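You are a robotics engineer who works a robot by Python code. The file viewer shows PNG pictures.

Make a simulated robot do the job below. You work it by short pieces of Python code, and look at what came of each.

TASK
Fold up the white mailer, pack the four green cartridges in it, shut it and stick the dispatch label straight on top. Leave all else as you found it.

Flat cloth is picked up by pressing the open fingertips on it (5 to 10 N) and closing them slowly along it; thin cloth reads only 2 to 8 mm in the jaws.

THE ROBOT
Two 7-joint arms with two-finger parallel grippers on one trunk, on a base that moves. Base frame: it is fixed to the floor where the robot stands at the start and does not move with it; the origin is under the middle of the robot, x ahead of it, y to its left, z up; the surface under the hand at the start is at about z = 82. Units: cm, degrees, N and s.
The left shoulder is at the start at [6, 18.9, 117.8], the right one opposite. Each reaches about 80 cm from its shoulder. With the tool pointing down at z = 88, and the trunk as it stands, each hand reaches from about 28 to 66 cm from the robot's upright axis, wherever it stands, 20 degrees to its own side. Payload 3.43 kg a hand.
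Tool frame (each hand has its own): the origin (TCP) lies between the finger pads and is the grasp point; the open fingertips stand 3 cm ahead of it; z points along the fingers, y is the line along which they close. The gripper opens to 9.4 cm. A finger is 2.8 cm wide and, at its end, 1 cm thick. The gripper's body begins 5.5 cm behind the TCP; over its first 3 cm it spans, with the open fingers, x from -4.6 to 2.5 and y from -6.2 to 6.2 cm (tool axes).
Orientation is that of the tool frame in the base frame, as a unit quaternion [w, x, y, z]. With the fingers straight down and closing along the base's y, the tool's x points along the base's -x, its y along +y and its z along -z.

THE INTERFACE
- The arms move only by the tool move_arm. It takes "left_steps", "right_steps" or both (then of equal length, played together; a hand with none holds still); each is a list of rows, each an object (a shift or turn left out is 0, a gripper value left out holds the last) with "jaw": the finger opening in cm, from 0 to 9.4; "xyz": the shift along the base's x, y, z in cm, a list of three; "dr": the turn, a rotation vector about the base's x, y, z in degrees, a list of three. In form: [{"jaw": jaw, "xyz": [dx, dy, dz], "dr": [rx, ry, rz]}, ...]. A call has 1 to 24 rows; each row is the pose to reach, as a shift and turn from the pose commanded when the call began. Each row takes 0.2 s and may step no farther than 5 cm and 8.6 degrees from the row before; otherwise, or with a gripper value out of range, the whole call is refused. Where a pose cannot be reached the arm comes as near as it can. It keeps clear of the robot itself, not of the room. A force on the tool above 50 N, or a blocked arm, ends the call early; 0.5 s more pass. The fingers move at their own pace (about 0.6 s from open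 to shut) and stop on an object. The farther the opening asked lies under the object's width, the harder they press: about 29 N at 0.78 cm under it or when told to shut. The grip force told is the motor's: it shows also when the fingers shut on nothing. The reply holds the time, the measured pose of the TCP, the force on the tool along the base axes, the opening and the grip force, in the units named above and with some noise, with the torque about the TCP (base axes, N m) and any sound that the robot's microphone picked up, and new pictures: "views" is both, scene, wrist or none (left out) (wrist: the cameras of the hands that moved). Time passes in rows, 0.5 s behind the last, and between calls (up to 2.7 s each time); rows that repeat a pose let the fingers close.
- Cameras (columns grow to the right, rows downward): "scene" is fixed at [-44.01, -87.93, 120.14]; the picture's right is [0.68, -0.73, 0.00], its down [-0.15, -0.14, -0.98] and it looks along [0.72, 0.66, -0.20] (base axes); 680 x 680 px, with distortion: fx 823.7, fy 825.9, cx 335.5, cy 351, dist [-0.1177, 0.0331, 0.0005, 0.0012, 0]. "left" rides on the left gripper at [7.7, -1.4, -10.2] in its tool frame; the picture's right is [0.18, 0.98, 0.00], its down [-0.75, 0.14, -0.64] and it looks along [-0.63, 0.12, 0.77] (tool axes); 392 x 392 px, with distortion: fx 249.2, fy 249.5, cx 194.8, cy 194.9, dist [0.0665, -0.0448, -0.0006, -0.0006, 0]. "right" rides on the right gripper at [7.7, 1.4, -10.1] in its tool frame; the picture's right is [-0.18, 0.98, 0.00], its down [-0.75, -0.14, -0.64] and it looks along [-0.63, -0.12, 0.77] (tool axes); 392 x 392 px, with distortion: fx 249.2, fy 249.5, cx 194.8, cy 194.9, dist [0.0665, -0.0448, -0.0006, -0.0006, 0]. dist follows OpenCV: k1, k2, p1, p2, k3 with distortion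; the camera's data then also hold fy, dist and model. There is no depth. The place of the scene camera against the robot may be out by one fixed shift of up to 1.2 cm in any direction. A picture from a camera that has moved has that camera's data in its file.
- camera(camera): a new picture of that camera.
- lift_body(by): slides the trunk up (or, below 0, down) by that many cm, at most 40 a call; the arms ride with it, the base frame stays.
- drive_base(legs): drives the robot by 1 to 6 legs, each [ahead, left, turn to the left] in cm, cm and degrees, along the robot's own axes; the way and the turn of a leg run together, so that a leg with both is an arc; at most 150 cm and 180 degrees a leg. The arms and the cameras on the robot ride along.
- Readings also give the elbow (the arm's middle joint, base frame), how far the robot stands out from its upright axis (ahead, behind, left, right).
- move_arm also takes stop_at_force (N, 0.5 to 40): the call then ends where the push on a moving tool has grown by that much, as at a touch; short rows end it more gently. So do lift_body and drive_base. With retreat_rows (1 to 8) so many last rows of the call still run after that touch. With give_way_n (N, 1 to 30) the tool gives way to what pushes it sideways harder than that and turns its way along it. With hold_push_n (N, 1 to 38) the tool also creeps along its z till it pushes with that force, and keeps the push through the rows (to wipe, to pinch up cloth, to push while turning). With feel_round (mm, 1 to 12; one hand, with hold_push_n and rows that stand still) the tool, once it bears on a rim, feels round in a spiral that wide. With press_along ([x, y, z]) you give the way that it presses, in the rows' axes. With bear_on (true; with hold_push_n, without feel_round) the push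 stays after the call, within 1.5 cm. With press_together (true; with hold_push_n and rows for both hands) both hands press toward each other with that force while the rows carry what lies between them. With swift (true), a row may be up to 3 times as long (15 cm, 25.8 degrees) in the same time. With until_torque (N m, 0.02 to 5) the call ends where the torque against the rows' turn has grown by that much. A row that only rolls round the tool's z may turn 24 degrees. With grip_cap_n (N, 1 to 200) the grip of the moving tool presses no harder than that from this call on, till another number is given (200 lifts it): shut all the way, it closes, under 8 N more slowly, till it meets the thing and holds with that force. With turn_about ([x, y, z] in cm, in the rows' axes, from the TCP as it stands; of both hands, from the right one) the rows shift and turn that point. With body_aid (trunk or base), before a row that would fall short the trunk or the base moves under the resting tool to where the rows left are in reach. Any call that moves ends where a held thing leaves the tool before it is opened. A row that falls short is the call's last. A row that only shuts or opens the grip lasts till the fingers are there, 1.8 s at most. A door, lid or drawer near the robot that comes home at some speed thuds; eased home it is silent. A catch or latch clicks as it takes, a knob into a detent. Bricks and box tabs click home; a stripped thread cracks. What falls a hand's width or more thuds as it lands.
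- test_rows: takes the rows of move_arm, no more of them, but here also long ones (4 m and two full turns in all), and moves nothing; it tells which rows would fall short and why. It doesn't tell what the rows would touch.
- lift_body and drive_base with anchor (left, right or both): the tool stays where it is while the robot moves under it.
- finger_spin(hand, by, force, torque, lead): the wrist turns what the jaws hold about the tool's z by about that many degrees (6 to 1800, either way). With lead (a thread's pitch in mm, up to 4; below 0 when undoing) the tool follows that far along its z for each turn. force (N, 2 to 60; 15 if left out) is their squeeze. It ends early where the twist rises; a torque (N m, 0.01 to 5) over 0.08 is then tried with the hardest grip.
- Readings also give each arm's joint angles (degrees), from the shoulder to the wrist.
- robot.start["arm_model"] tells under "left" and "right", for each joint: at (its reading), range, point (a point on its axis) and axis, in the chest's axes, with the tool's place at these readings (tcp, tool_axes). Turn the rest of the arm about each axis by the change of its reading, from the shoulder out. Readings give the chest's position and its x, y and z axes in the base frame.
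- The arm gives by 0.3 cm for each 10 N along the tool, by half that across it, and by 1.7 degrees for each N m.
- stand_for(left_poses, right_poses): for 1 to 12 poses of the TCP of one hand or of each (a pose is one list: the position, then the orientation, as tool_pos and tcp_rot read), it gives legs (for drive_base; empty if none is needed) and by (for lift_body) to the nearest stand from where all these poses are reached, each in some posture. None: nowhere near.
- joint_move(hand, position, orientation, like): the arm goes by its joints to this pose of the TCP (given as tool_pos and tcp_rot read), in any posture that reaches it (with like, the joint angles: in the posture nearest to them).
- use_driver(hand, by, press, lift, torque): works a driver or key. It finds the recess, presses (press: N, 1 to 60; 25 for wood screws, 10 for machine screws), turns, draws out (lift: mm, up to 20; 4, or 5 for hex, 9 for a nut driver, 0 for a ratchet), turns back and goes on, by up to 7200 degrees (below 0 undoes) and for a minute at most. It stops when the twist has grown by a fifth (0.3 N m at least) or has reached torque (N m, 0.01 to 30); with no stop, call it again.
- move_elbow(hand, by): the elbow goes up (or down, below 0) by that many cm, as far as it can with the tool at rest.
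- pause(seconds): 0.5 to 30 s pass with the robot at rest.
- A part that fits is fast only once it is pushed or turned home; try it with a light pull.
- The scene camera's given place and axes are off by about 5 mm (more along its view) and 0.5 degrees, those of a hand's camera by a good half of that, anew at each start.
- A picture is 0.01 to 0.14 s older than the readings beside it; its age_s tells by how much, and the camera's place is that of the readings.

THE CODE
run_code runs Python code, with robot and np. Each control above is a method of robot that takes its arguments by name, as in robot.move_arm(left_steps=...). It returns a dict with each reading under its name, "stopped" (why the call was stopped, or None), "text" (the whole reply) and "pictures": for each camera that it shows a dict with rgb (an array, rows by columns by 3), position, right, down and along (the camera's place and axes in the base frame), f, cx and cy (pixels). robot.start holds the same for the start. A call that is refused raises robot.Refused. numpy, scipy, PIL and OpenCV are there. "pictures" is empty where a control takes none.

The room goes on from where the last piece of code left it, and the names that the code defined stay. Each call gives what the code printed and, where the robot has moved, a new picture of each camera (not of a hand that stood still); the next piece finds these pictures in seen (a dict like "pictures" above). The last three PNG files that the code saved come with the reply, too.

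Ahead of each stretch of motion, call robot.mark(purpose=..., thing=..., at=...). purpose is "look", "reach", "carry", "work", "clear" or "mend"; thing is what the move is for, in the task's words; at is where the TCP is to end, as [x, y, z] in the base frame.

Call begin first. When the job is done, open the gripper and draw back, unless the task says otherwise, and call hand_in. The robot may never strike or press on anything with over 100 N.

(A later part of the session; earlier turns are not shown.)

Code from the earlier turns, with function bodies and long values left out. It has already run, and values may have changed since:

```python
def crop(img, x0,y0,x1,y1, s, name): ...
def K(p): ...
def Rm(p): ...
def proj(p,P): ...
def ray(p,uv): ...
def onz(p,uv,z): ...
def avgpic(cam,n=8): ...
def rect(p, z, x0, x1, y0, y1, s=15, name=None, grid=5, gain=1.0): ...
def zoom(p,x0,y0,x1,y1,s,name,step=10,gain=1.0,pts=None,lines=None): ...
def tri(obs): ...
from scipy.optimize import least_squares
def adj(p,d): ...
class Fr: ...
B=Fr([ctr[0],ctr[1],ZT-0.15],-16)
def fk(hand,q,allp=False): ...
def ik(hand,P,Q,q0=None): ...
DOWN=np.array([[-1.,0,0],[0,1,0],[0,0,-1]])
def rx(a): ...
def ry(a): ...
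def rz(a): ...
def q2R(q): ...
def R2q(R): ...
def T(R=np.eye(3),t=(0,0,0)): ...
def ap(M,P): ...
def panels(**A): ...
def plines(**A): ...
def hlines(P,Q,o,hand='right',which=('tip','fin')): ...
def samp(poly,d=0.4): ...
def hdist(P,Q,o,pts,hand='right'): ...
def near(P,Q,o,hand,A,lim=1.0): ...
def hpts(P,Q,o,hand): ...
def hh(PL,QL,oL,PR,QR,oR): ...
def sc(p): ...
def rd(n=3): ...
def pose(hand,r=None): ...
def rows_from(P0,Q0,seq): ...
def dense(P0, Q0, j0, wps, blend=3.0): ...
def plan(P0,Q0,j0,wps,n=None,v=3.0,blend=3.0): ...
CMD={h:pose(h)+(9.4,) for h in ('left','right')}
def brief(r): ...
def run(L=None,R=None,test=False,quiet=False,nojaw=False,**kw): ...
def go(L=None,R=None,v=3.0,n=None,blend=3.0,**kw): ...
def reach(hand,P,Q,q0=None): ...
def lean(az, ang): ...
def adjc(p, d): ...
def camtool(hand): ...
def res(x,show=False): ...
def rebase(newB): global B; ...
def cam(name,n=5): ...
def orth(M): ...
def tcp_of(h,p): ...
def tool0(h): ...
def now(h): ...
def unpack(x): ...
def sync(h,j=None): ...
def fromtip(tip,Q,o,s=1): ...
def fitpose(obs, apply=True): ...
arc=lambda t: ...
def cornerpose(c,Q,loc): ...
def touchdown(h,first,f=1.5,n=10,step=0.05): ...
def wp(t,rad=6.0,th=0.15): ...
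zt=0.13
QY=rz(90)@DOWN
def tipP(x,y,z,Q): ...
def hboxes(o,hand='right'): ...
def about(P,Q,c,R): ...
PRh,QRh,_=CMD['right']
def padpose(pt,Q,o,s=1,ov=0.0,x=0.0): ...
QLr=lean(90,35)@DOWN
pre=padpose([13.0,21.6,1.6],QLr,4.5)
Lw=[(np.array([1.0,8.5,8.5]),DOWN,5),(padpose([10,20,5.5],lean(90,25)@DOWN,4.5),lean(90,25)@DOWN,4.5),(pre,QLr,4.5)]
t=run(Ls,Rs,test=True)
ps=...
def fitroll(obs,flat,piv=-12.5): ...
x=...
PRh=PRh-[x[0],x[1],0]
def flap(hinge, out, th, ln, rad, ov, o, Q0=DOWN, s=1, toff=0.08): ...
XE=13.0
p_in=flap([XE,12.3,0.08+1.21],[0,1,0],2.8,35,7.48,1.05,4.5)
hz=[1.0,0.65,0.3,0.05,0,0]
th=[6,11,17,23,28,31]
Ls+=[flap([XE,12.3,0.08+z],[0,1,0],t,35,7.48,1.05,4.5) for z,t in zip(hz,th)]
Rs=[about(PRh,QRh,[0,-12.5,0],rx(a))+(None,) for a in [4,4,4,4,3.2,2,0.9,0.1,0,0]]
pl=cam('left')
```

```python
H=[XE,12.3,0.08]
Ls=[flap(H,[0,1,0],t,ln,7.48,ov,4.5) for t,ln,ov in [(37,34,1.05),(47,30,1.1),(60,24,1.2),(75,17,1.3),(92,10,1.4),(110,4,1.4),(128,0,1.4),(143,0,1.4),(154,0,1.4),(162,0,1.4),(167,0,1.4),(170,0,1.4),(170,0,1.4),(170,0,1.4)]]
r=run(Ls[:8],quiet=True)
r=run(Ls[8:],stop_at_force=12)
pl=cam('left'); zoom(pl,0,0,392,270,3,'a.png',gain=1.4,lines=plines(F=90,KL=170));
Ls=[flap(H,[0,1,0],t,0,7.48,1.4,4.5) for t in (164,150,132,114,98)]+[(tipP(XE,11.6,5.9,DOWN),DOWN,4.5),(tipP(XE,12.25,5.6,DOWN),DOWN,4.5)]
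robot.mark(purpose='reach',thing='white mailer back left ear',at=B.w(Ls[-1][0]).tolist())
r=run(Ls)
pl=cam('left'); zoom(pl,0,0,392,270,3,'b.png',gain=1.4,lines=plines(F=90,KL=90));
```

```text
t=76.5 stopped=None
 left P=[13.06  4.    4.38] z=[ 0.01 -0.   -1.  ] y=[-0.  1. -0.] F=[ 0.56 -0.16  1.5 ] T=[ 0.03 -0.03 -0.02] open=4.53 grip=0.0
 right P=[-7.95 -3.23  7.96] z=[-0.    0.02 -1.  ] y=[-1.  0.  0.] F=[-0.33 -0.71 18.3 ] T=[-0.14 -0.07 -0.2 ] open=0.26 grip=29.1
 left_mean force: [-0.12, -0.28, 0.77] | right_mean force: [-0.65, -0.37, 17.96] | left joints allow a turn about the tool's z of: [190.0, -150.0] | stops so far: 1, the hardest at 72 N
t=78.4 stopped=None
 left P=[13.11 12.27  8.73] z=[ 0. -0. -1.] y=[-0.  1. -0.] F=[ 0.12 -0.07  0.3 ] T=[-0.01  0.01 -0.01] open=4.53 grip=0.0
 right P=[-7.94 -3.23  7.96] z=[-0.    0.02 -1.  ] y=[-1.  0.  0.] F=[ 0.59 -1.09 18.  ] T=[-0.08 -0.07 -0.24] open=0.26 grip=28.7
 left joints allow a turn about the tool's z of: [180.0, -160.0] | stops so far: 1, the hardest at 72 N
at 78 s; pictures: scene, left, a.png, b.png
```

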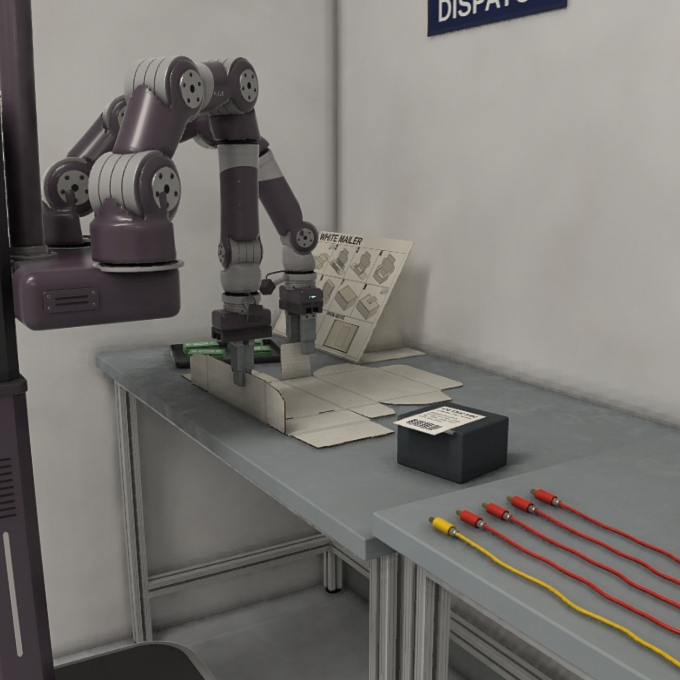

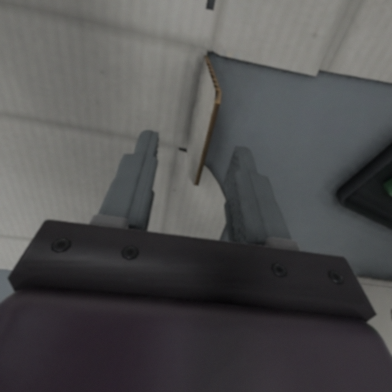

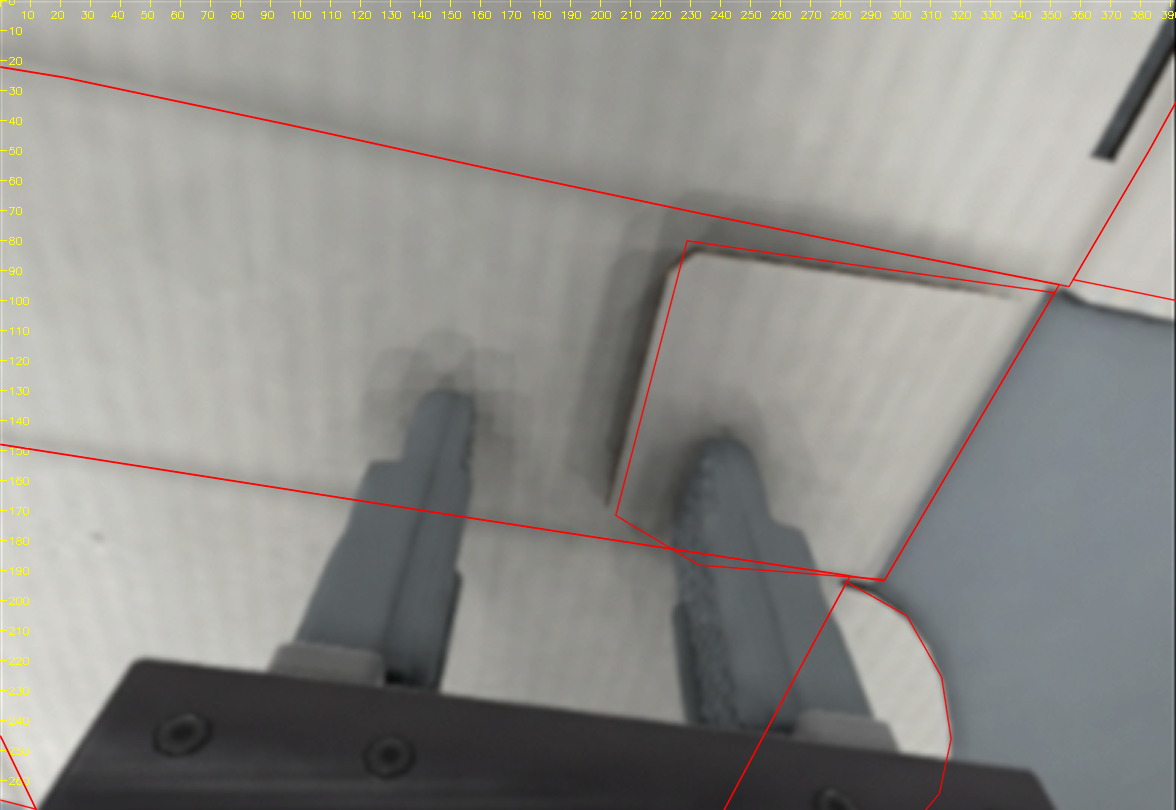

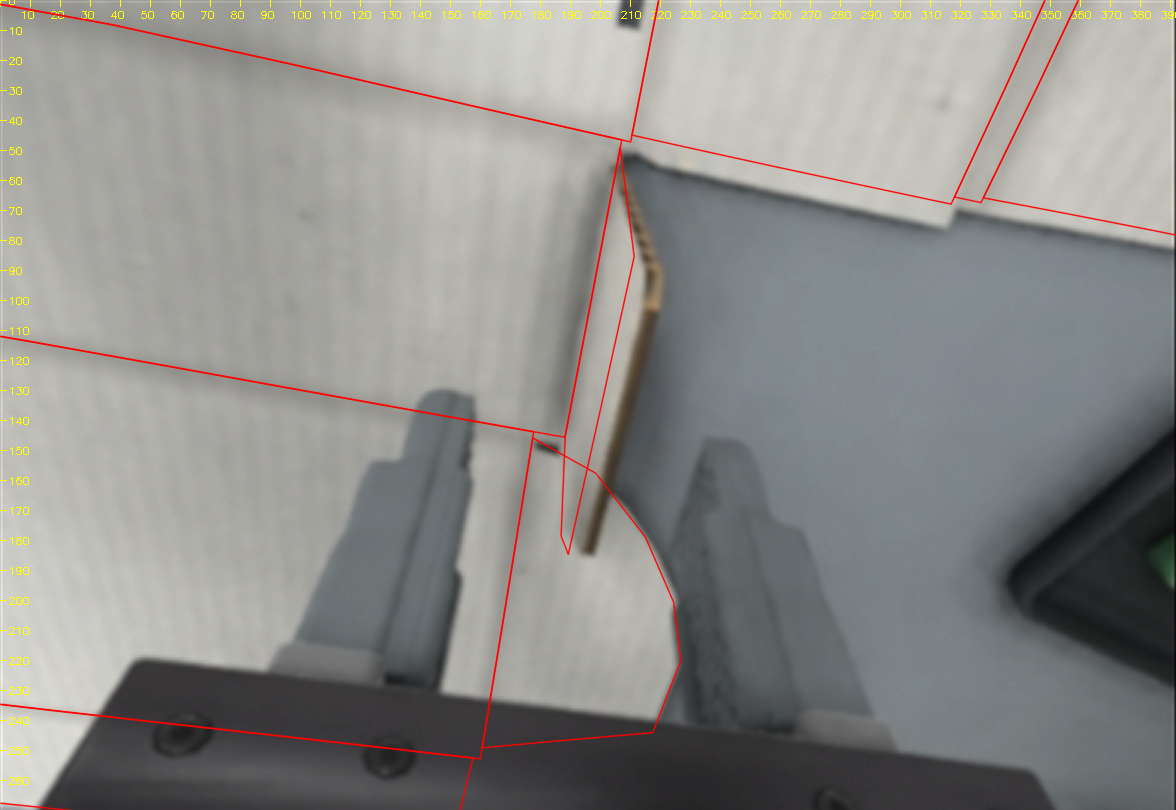

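```python
XK=8.1; e_,h_=5.85,5.15
def earC(th): 
    t=np.radians(th); return np.array([XK+h_*np.cos(t)-e_*np.sin(t),12.28,0.08+h_*np.sin(t)+e_*np.cos(t)])
def earpose(th,ln):
    Q=lean(180,ln)@DOWN; return earC(th)-Q@np.array([0,0,2.5]),Q,0
sch=[(3,3),(8,7),(15,11),(23,14),(32,15),(42,15),(52,15),(61,15),(69,15),(75,15),(78,15)]
for th,ln in sch[::2]+[(90,15)]:
    P,Q,_=earpose(th,ln); print(th,[s for s in near(P,Q,0.3,'left',dict(F=90,K=th,KL=90),1.5) if 'KL' not in s],round(hh(P,Q,0.3,*CMD['right'][:2],0.3),1))
sync('left',4.5)
P,Q,_=earpose(0,0)
r=run([((P+CMD['left'][0])/2,Q,2.6),(P,Q,1.2),(P,Q,0)],grip_cap_n=11)
pl=cam('left'); zoom(pl,100,0,300,250,4,'b.png',gain=1.4,lines=plines(F=90,KL=90));
```

```text
3 [] 8.6
15 [] 7.8
32 [] 7.2
52 [] 5.8
69 [] 5.0
78 [] 4.9
90 [] 4.9
t=81.8 stopped=None
 left P=[13.24 12.19  8.28] z=[-0.01  0.   -1.  ] y=[0. 1. 0.] F=[ 0.23 -0.87  1.1 ] T=[-0.04  0.15 -0.06] open=0.23 grip=12.8
 right P=[-7.95 -3.23  7.96] z=[-0.    0.02 -1.  ] y=[-1.  0.  0.] F=[-0.32 -1.53 18.1 ] T=[-0.08 -0.   -0.26] open=0.26 grip=29.5
 left joints allow a turn about the tool's z of: [180.0, -160.0] | stops so far: 1, the hardest at 72 N
at 82 s; pictures: scene, left, b.png
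```

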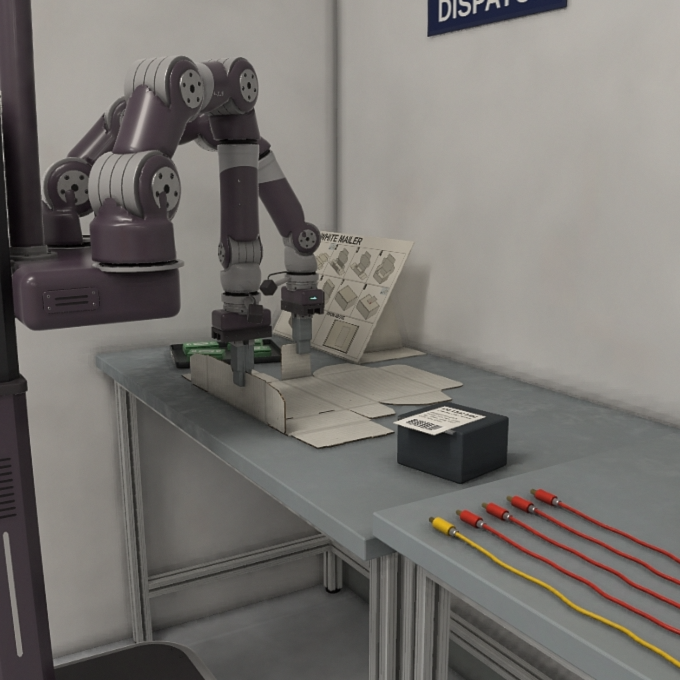

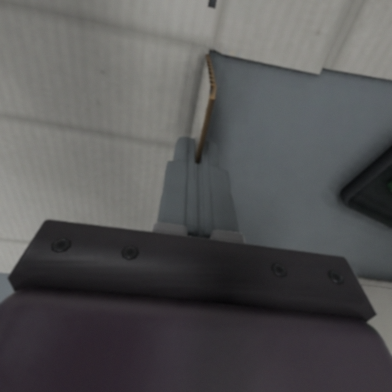

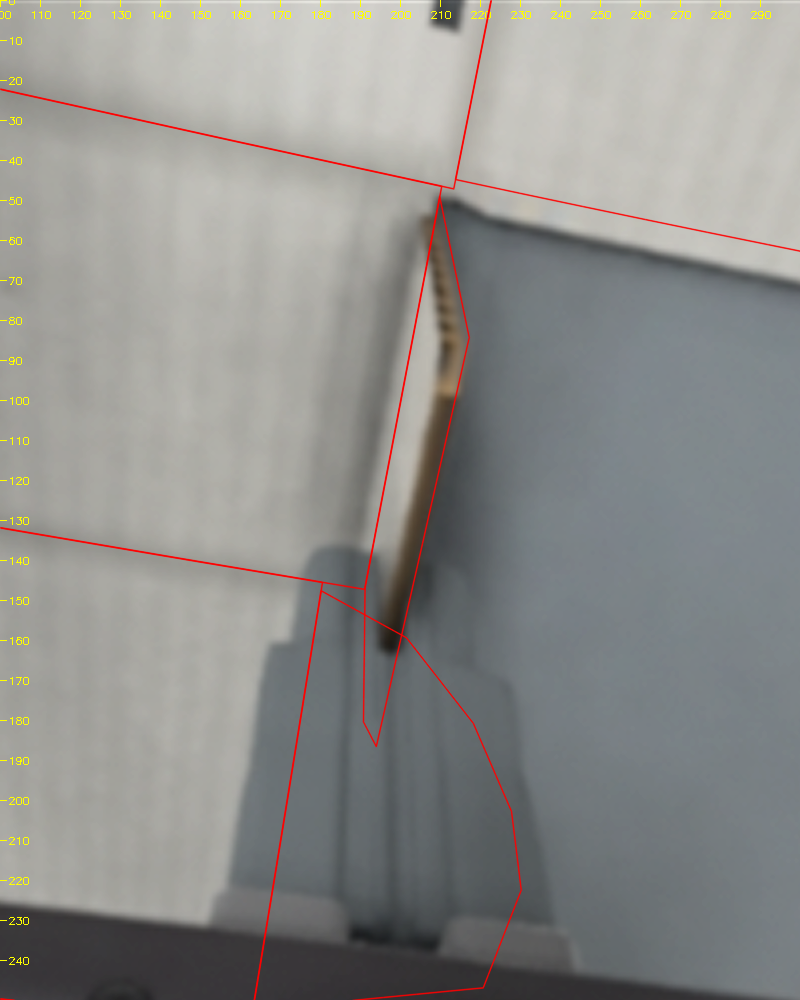

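```python
sync('left',0)
robot.mark(purpose='work',thing='white mailer back wall',at=B.w(earpose(78,15)[0]).tolist())
Ls=[earpose(t,l)[:2]+(None,) for t,l in [(2,2),(6,5.5),(11,9),(17,12),(24,14),(31,15),(38,15),(44,15)]]
r=run(Ls,stop_at_force=20)
ps=cam('scene',6); zoom(ps,150,230,480,460,4,'a.png',gain=1.3,lines=plines(F=90,K=44,KL=90));
```

```text
t=85.0 stopped=None
 left P=[ 7.5  12.49 10.48] z=[ 0.27  0.   -0.96] y=[-0.01  1.   -0.  ] F=[7.3  2.94 1.  ] T=[ 0.16 -0.26  0.22] open=0.25 grip=12.2
 right P=[-8.01 -3.29  7.95] z=[-0.01  0.02 -1.  ] y=[-1.   -0.01  0.01] F=[-2.69  0.02 23.9 ] T=[-0.35  0.12  0.27] open=0.26 grip=28.8
 left joints allow a turn about the tool's z of: [340.0, -150.0] | stops so far: 1, the hardest at 72 N
at 85 s; pictures: scene, left, a.png
```

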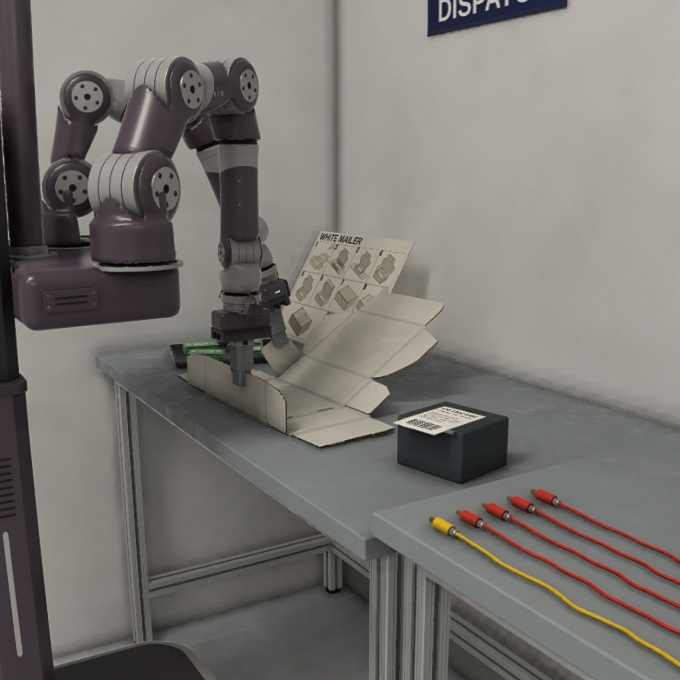

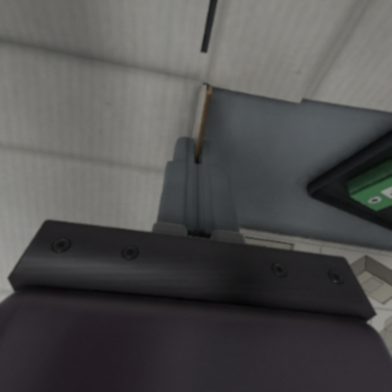

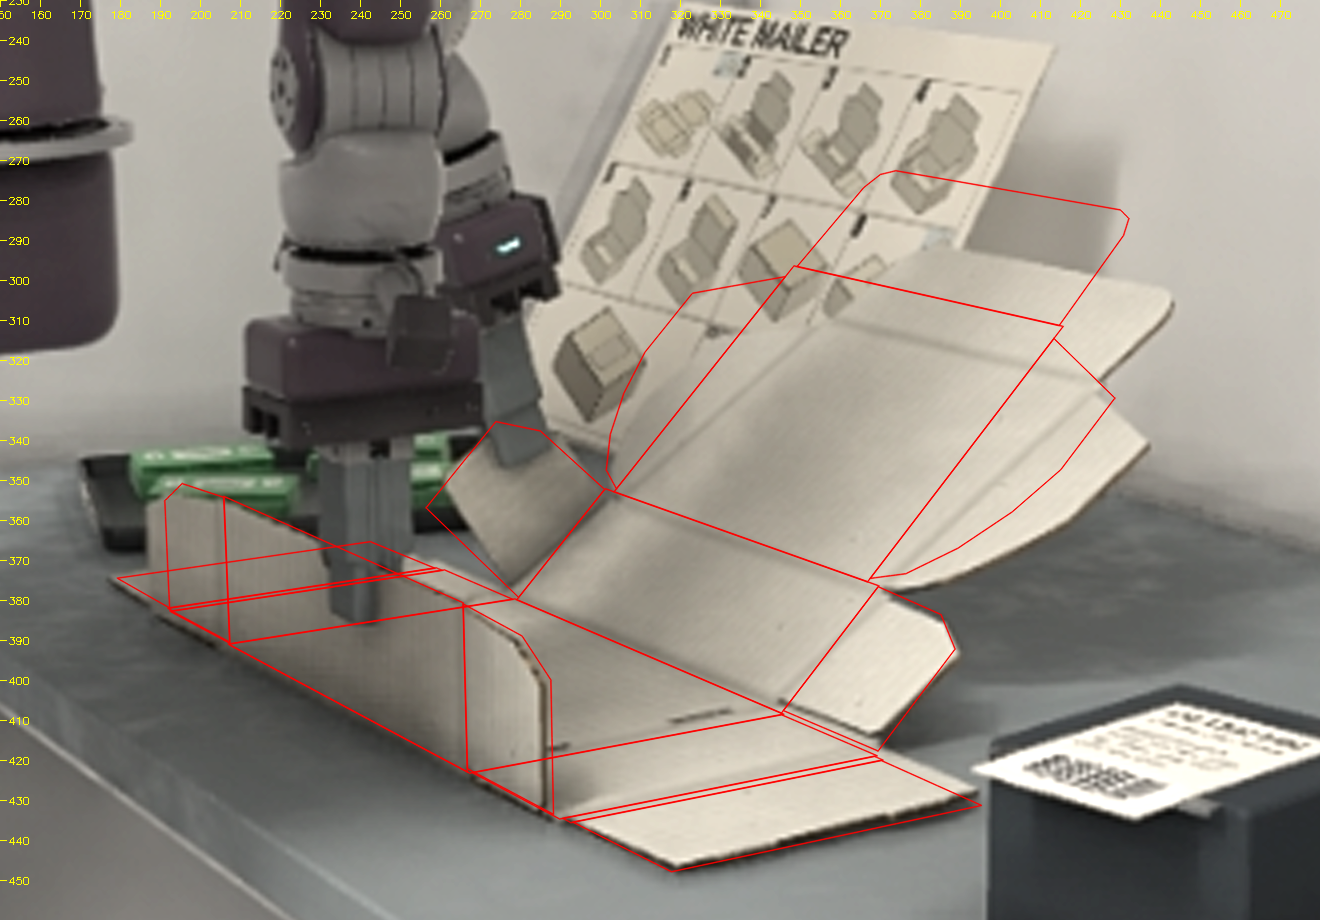

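```python
Ls=[(earpose(t,15)[0]+[0,0.1,-dz],earpose(t,15)[1],None) for t,dz in [(49,0.05),(56,0.15),(63,0.25),(70,0.3),(77,0.3),(83,0.25),(87,0.2)]]
r=run(Ls,stop_at_force=20)
ps=cam('scene',6); zoom(ps,150,210,480,460,4,'a.png',gain=1.3,lines=plines(F=90,K=80,KL=90));
```

```text
t=87.8 stopped=None
 left P=[ 1.9  12.43  8.2 ] z=[ 0.27 -0.   -0.96] y=[-0.01  1.   -0.  ] F=[0.21 2.74 9.6 ] T=[ 0.07 -0.23  0.15] open=0.26 grip=12.3
 right P=[-8.02 -3.27  7.99] z=[ 0.    0.02 -1.  ] y=[-1.   -0.01 -0.  ] F=[-1.38  2.12 20.8 ] T=[-0.75  0.04  0.26] open=0.26 grip=29.3
 left joints allow a turn about the tool's z of: [350.0, -120.0] | stops so far: 1, the hardest at 72 N
at 88 s; pictures: scene, left, a.png
```

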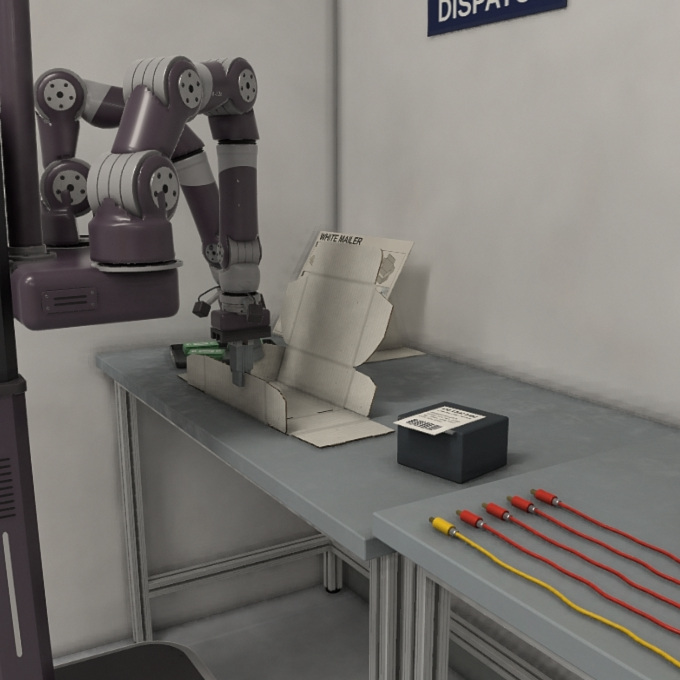

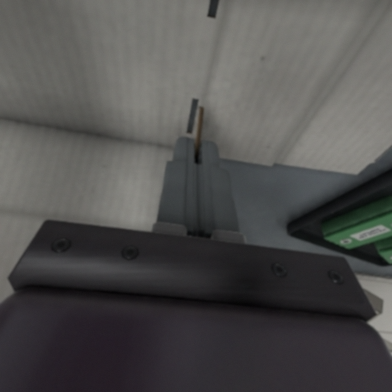

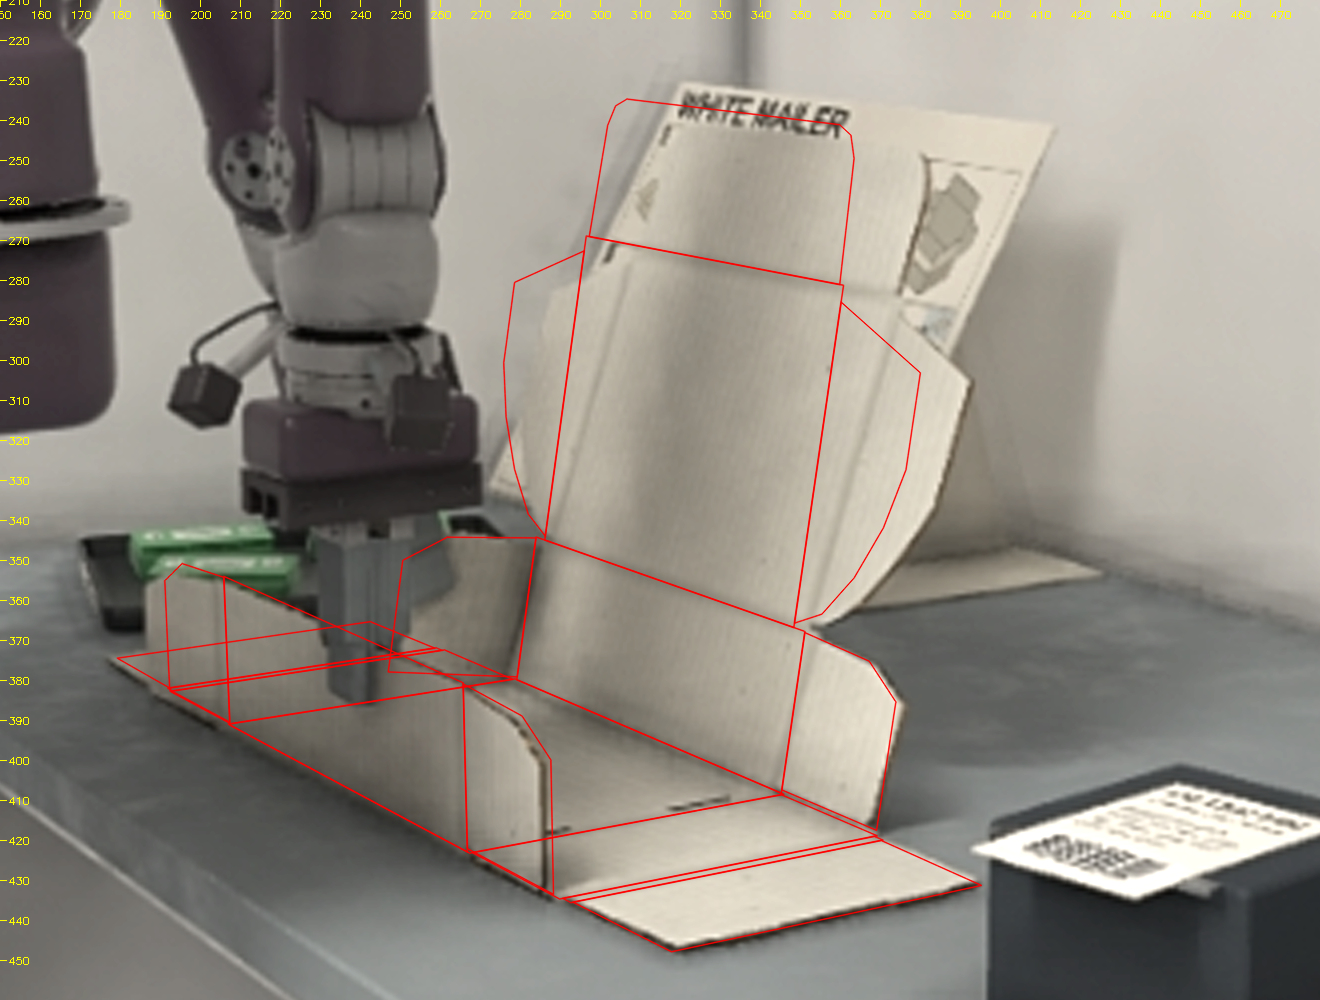

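```python
sync('left',0); P,Q,_=CMD['left']; P=P+[0,0,-0.25]
Ls=[about(P,Q,[XK,12.3,0.08],ry(-a))+(None,) for a in (2,5,8,10.5,12,13)]
t=run(Ls,test=True); print(near(*Ls[-1][:2],0.3,'left',dict(F=90,K=90,KL=90),2.5))
if 'short' not in t['text']:
    r=run(Ls,stop_at_force=14)
    ps=cam('scene',6); zoom(ps,150,210,480,460,4,'a.png',gain=1.3,lines=plines(F=90,K=90,KL=90));
```

```text
every row is in reach
['tip-KL 0.0', 'fin-KL -0.0']
t=90.2 stopped=None
 left P=[-0.05 12.39  6.35] z=[ 0.47  0.01 -0.88] y=[-0.01  1.    0.  ] F=[-3.96  0.93 10.5 ] T=[-0.09 -0.26  0.13] open=0.25 grip=12.1
 right P=[-8.01 -3.27  7.99] z=[ 0.    0.02 -1.  ] y=[-1.   -0.01 -0.  ] F=[-1.67 -0.33 19.6 ] T=[-0.24 -0.01  0.23] open=0.26 grip=29.5
 left joints allow a turn about the tool's z of: [350.0, 0.0] | stops so far: 1, the hardest at 72 N
at 90 s; pictures: scene, left, a.png
```

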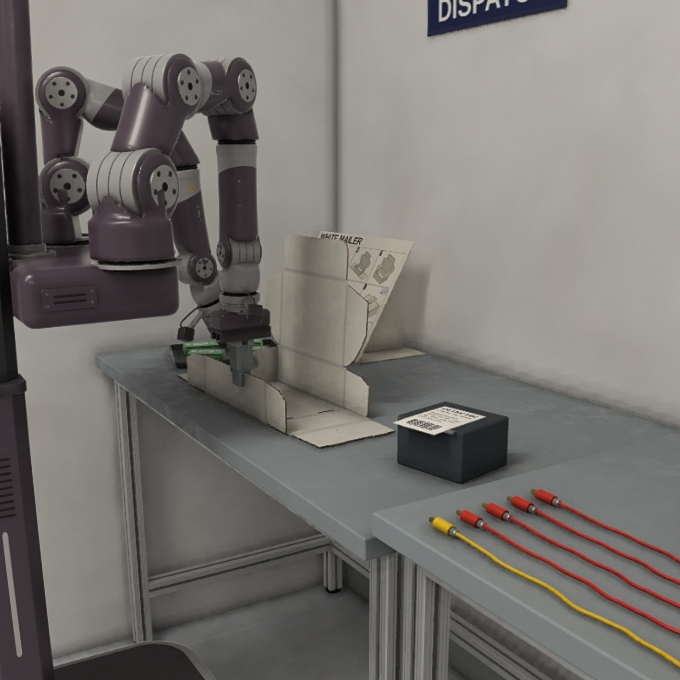

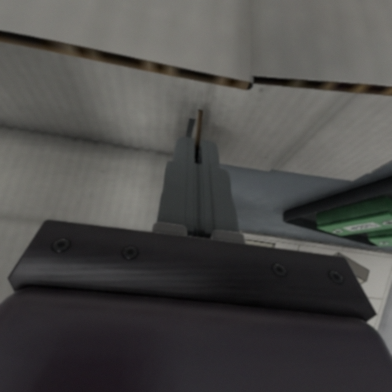

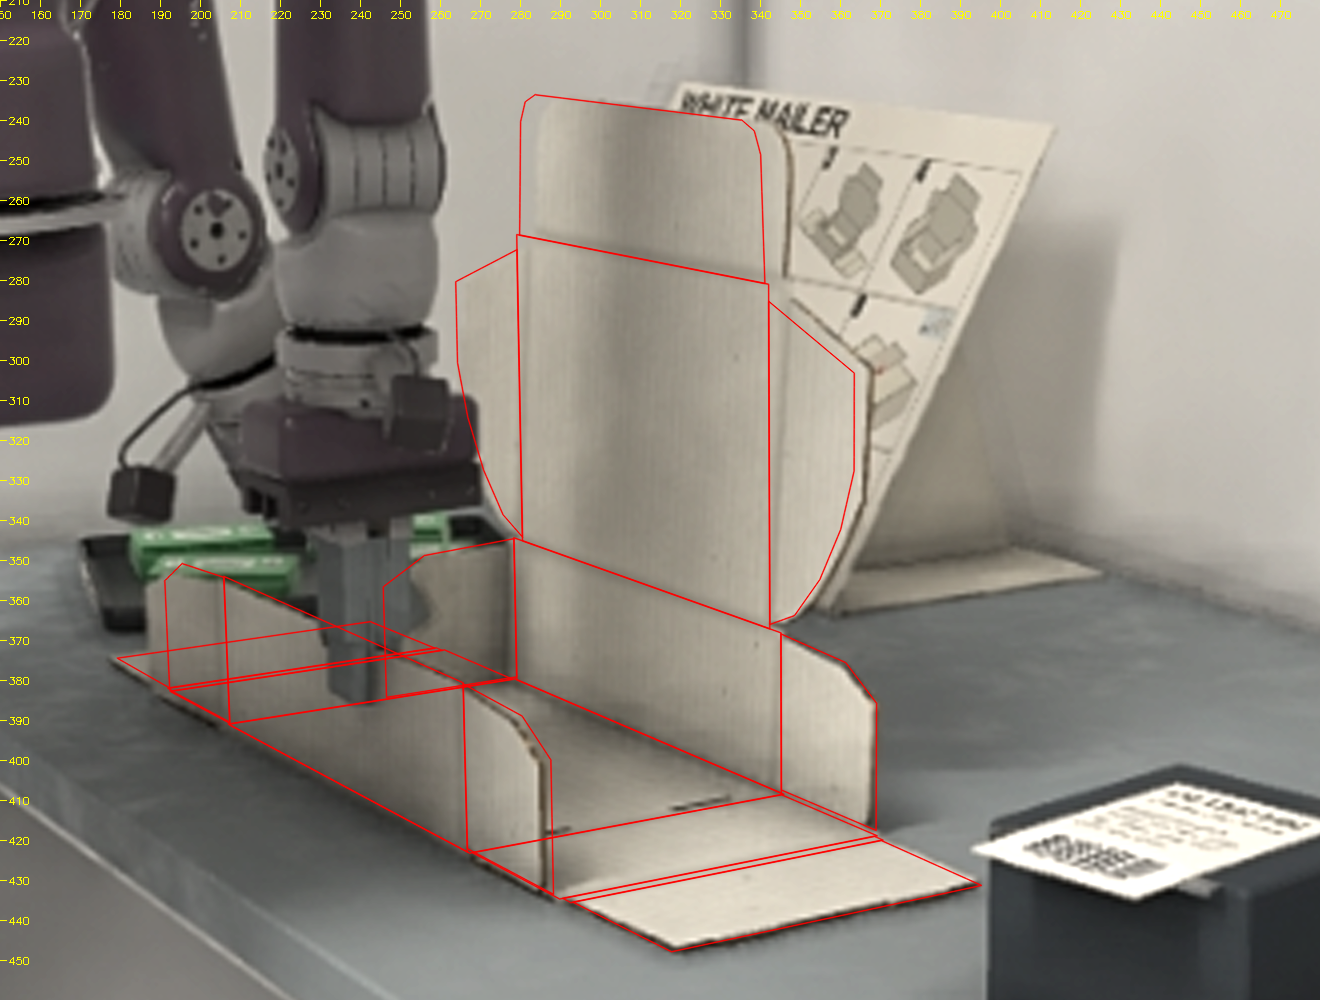

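```python
print(r['left_joint angles'],r['right_joint angles'],r['chest position'])
sync('left',0); P,Q,_=CMD['left']
robot.mark(purpose='work',thing='white mailer back wall',at=B.w(P).tolist())
r=run([(P+[0,0,-d],Q,0) for d in (0.1,0.2,0.3,0.35)],grip_cap_n=200,stop_at_force=14)
def contact(Q,o,hand,tip,ndir,pts,lo=-3,hi=4):
    # slide the hand along ndir till it just touches pts
    f=lambda s:min(hdist(np.array(tip)+s*np.array(ndir)-Q@[0,0,3.],Q,o,pts,hand).values())
    s=hi
    while s>lo and f(s)>0.02: s-=max(0.02,min(f(s)*0.9,0.5))
    return np.array(tip)+s*np.array(ndir)-Q@[0,0,3.]
def QRb(rt,fr,yaw=0): return lean(180,fr)@lean(-90,rt)@rz(yaw)@DOWN
KRs=[]
for al,rt,fr in [(-6,45,4),(8,44,7),(25,42,11),(45,38,16),(68,33,20),(92,28,23),(116,23,25),(138,19,26),(155,16,26),(166,15,26),(171,15,26)]:
    Q=QRb(rt,fr); a=np.radians(al); u_=np.array([-np.sin(a),-np.cos(a),0]); n_=np.array([np.cos(a),-np.sin(a),0])
    A=dict(F=74,K=89,KL=90,KR=al,FR=80); pts=samp(panels(**A)['KR'],0.2)
    P=contact(Q,0,'right',np.array([7.98,-12.3,4.0])+5.3*u_,n_,pts)+0.08*n_
    KRs.append((P,Q,0)); print(al,P+Q@[0,0,3],[s for s in near(P,Q,0,'right',A,1.3) if 'KR' not in s],round(hh(*CMD['left'][:2],0.3,P,Q,0),1),round(reach('right',P,Q)[1],2))
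```

```text
[-19.3, -0.7, 96.0, 78.1, -152.3, 22.1, 173.0] [-33.0, 27.6, 44.9, 107.6, -55.7, -1.3, -3.4] [20.93, 31.2, 118.07]
t=91.2 stopped=None
 left P=[-0.03 12.38  6.34] z=[ 0.49  0.01 -0.87] y=[-0.01  1.    0.  ] F=[-6.81  1.53 16.4 ] T=[-0.11 -0.59  0.21] open=0.24 grip=29.5
 right P=[-8.05 -3.27  7.99] z=[ 0.    0.02 -1.  ] y=[-1.   -0.01 -0.  ] F=[-0.77 -0.61 19.2 ] T=[-0.22 -0.06  0.25] open=0.26 grip=28.8
 left joints allow a turn about the tool's z of: [350.0, 0.0] | stops so far: 1, the hardest at 72 N
-6 [ 10.53 -17.36   4.  ] [] 25.6 0.0
8 [  9.08 -17.81   4.  ] [] 25.6 0.0
25 [  7.34 -17.85   4.  ] ['body-dR 1.2'] 25.2 0.0
45 [  5.38 -17.2    4.  ] ['body-dR 1.3'] 23.8 0.0
68 [  3.58 -15.55   4.  ] [] 21.2 0.0
92 [  2.65 -13.09   4.  ] [] 17.8 0.0
116 [  2.65 -11.14   4.  ] [] 15.0 0.0
138 [ 3.39 -9.3   4.  ] [] 12.4 0.0
155 [ 4.49 -8.08  4.  ] [] 10.7 0.0
166 [ 5.51 -7.45  4.  ] ['tip-K 1.2'] 9.9 0.0
171 [ 5.96 -7.25  4.  ] ['tip-K 0.9', 'body-dR 1.0'] 9.7 0.0
at 91 s; pictures: scene
```

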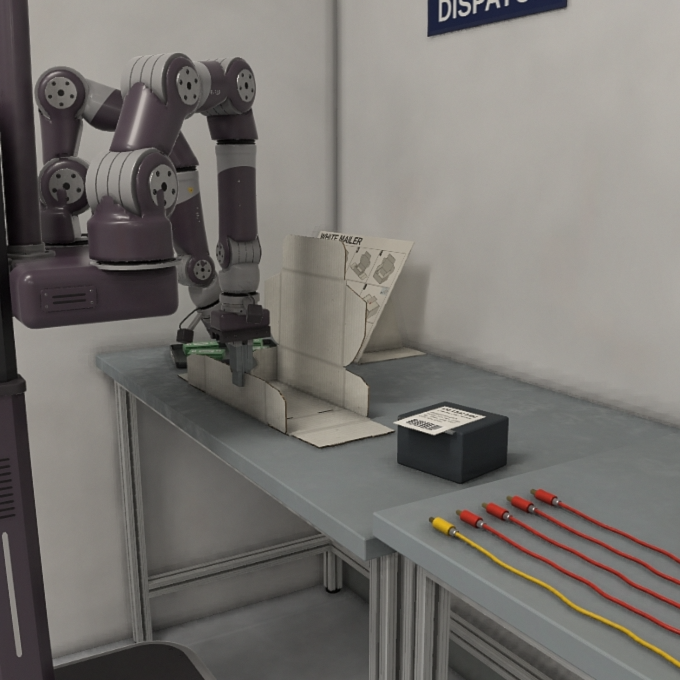

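```python
sync('right',0); P,Q,_=CMD['right']
Rs=[(P+[0,0,0.4],Q,2.2),(P+[-0.2,0,1.2],QY,4.4)]+plan(P+[-0.2,0,1.2],QY,4.4,[(tipP(-8.6,-4.5,9.3,QY),QY,4.4),(tipP(-12.9,-15,9.3,QY),QY,0),(tipP(-12.9,-17.6,4.8,QY),QY,0)],n=10,blend=1.5)
t=run(R=Rs,test=True)
if 'short' not in t['text']:
    robot.mark(purpose='reach',thing='white mailer front right ear',at=B.w(Rs[-1][0]).tolist())
    r=run(R=Rs)
    ps=cam('scene',6); zoom(ps,150,300,430,460,4.5,'a.png',gain=1.3,lines=plines(F=75,K=89,KL=90,FR=-6));
    pr=cam('right'); zoom(pr,0,0,392,250,3,'c.png',gain=1.3,lines=plines(F=75,K=89,KL=90,FR=-6));
```

```text
every row is in reach
t=93.9 stopped=None
 left P=[ 0.1  12.29  6.11] z=[ 0.48  0.01 -0.88] y=[-0.01  1.    0.  ] F=[-3.77  0.98 12.  ] T=[-0.1  -0.51  0.11] open=0.24 grip=28.9
 right P=[-12.71 -17.69   7.33] z=[-0.01  0.   -1.  ] y=[-1.    0.01  0.01] F=[-0.39 -0.1   0.1 ] T=[-0.    0.05  0.  ] open=0.00 grip=20.2
 right joints allow a turn about the tool's z of: [360.0, -240.0] | stops so far: 1, the hardest at 72 N
at 94 s; pictures: scene, right, a.png, c.png
```

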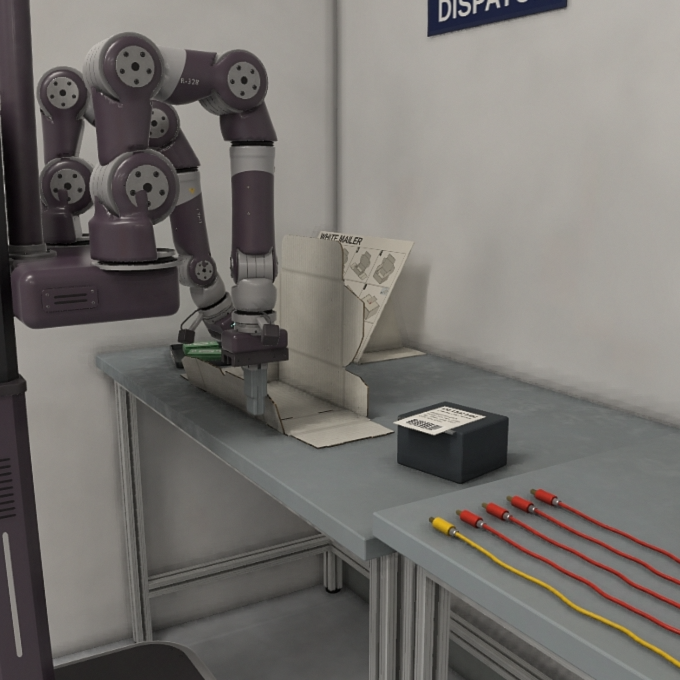

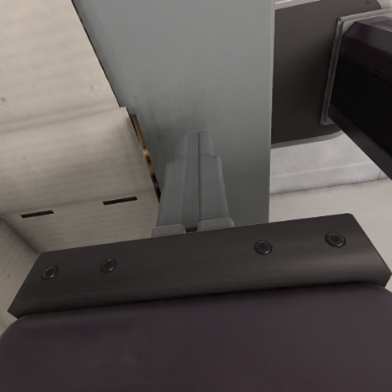

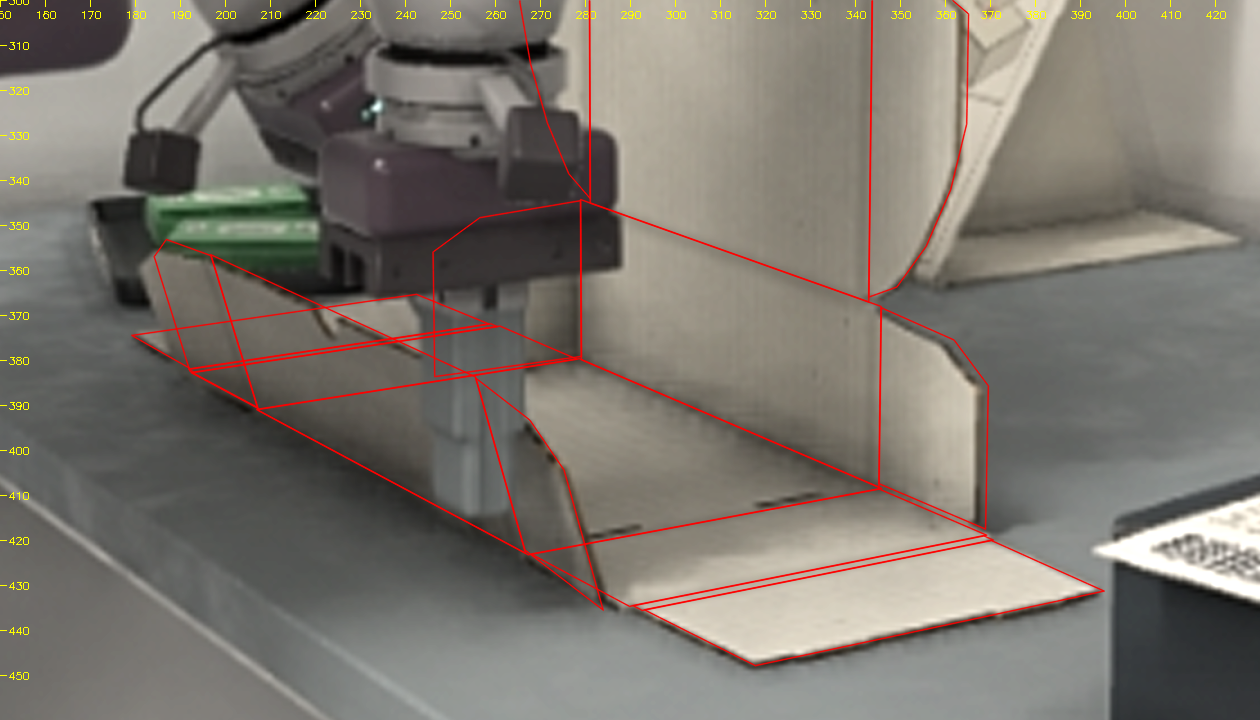

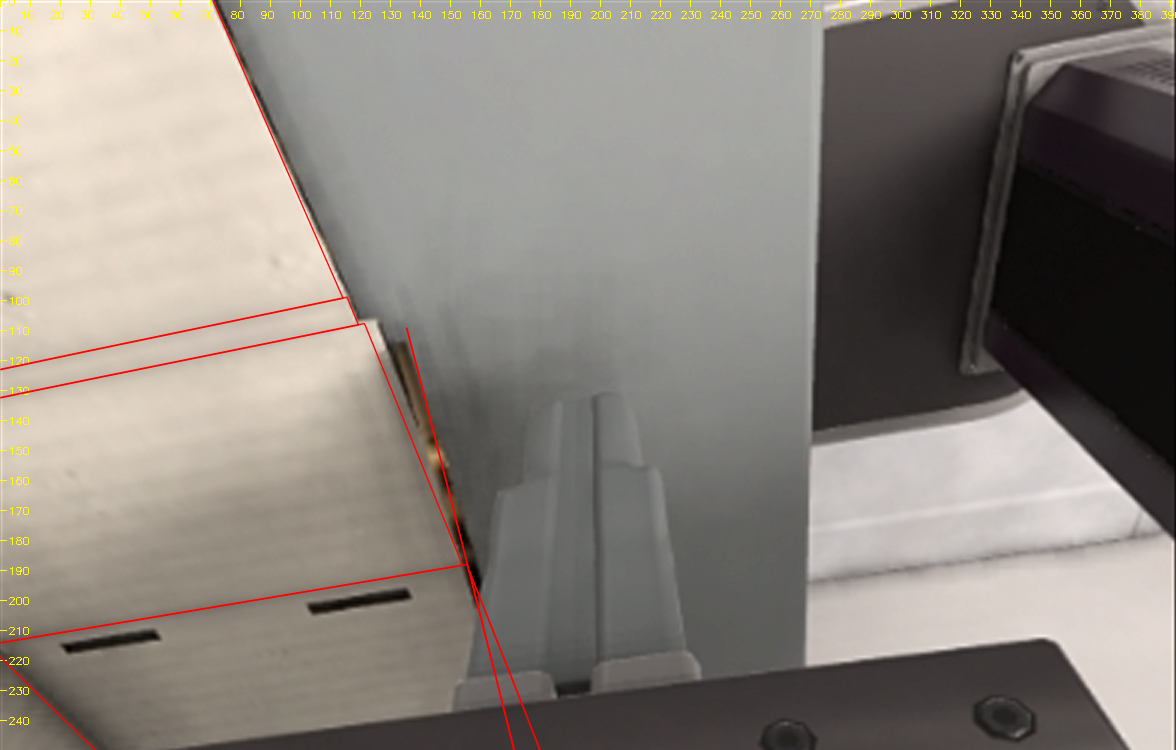

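```python
sync('right',0)
pts=[(-11.6,-17.8),(-9.6,-18.0),(-7.5,-18.0),(-5.3,-17.1),(-4.2,-15.4),(-4.0,-13.4),(-4.6,-11.2),(-5.6,-9.3),(-6.7,-8.0),(-7.3,-7.5)]
robot.mark(purpose='work',thing='white mailer front right ear',at=B.w(tipP(-7.3,-7.5,4.6,QY)).tolist())
r=run(R=[(tipP(x,y,4.6,QY),QY,None) for x,y in pts])
pr=cam('right'); zoom(pr,0,0,392,250,3,'c.png',gain=1.3,lines=plines(F=65,K=89,KL=90,FR=155));
```

```text
t=97.1 stopped=None
 left P=[ 0.28 12.29  6.12] z=[ 0.48  0.01 -0.88] y=[-0.01  1.    0.  ] F=[-3.03  0.14 10.9 ] T=[-0.09 -0.52  0.05] open=0.23 grip=29.3
 right P=[-7.19 -7.33  7.42] z=[ 0.  0. -1.] y=[-1.  0.  0.] F=[-0.53 -0.34  1.1 ] T=[-0.03  0.01  0.  ] open=0.00 grip=20.7
 right joints allow a turn about the tool's z of: [360.0, -270.0] | stops so far: 1, the hardest at 72 N
at 97 s; pictures: scene, right, c.png
```

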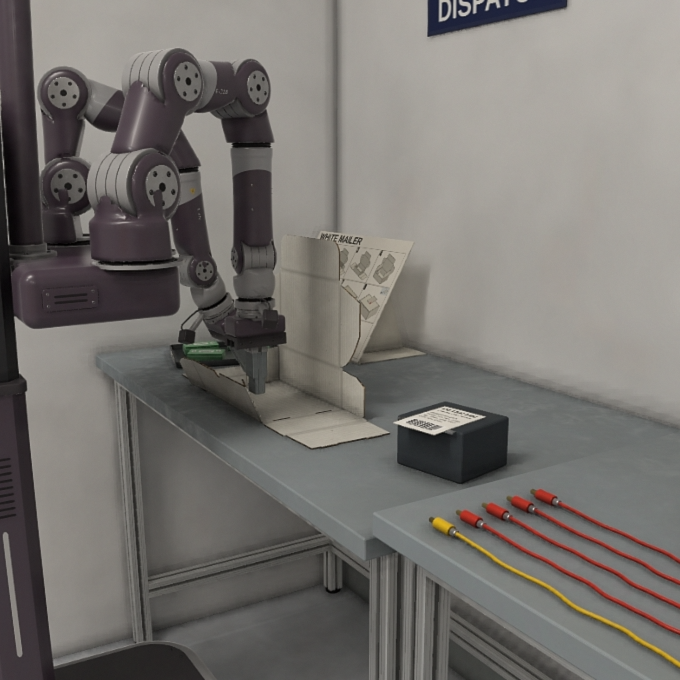

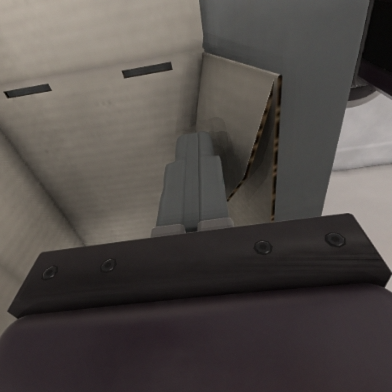

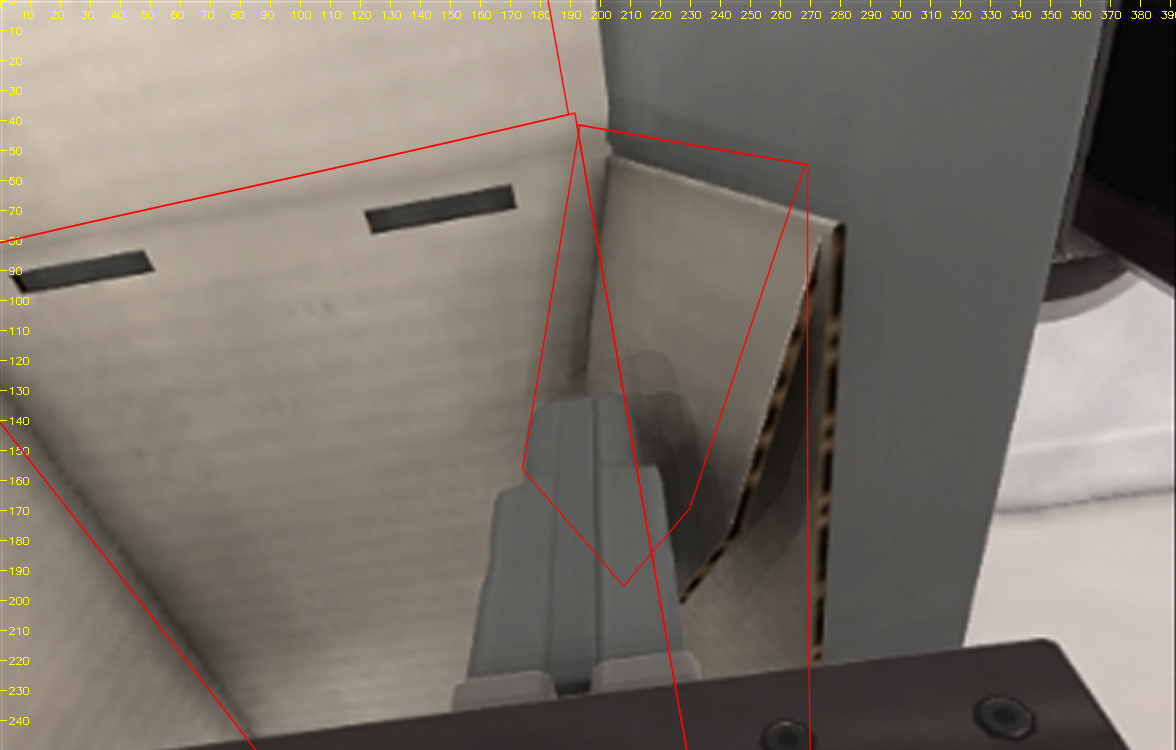

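```python
ps=cam('scene',8); pl=cam('left')
zoom(ps,240,350,420,460,7,'a.png',gain=1.3); zoom(pl,0,0,392,250,3,'b.png',gain=1.4,lines=plines(F=65,K=90,KL=90,FR=165));
print(onz(pr,[(171.2,65),(122.5,74),(50,86.5)],0.13))
```

```text
[[ -6.4  -11.31   0.13]
 [ -3.13 -11.39   0.13]
 [  1.93 -11.55   0.13]]
at 97 s; pictures: a.png, b.png
```

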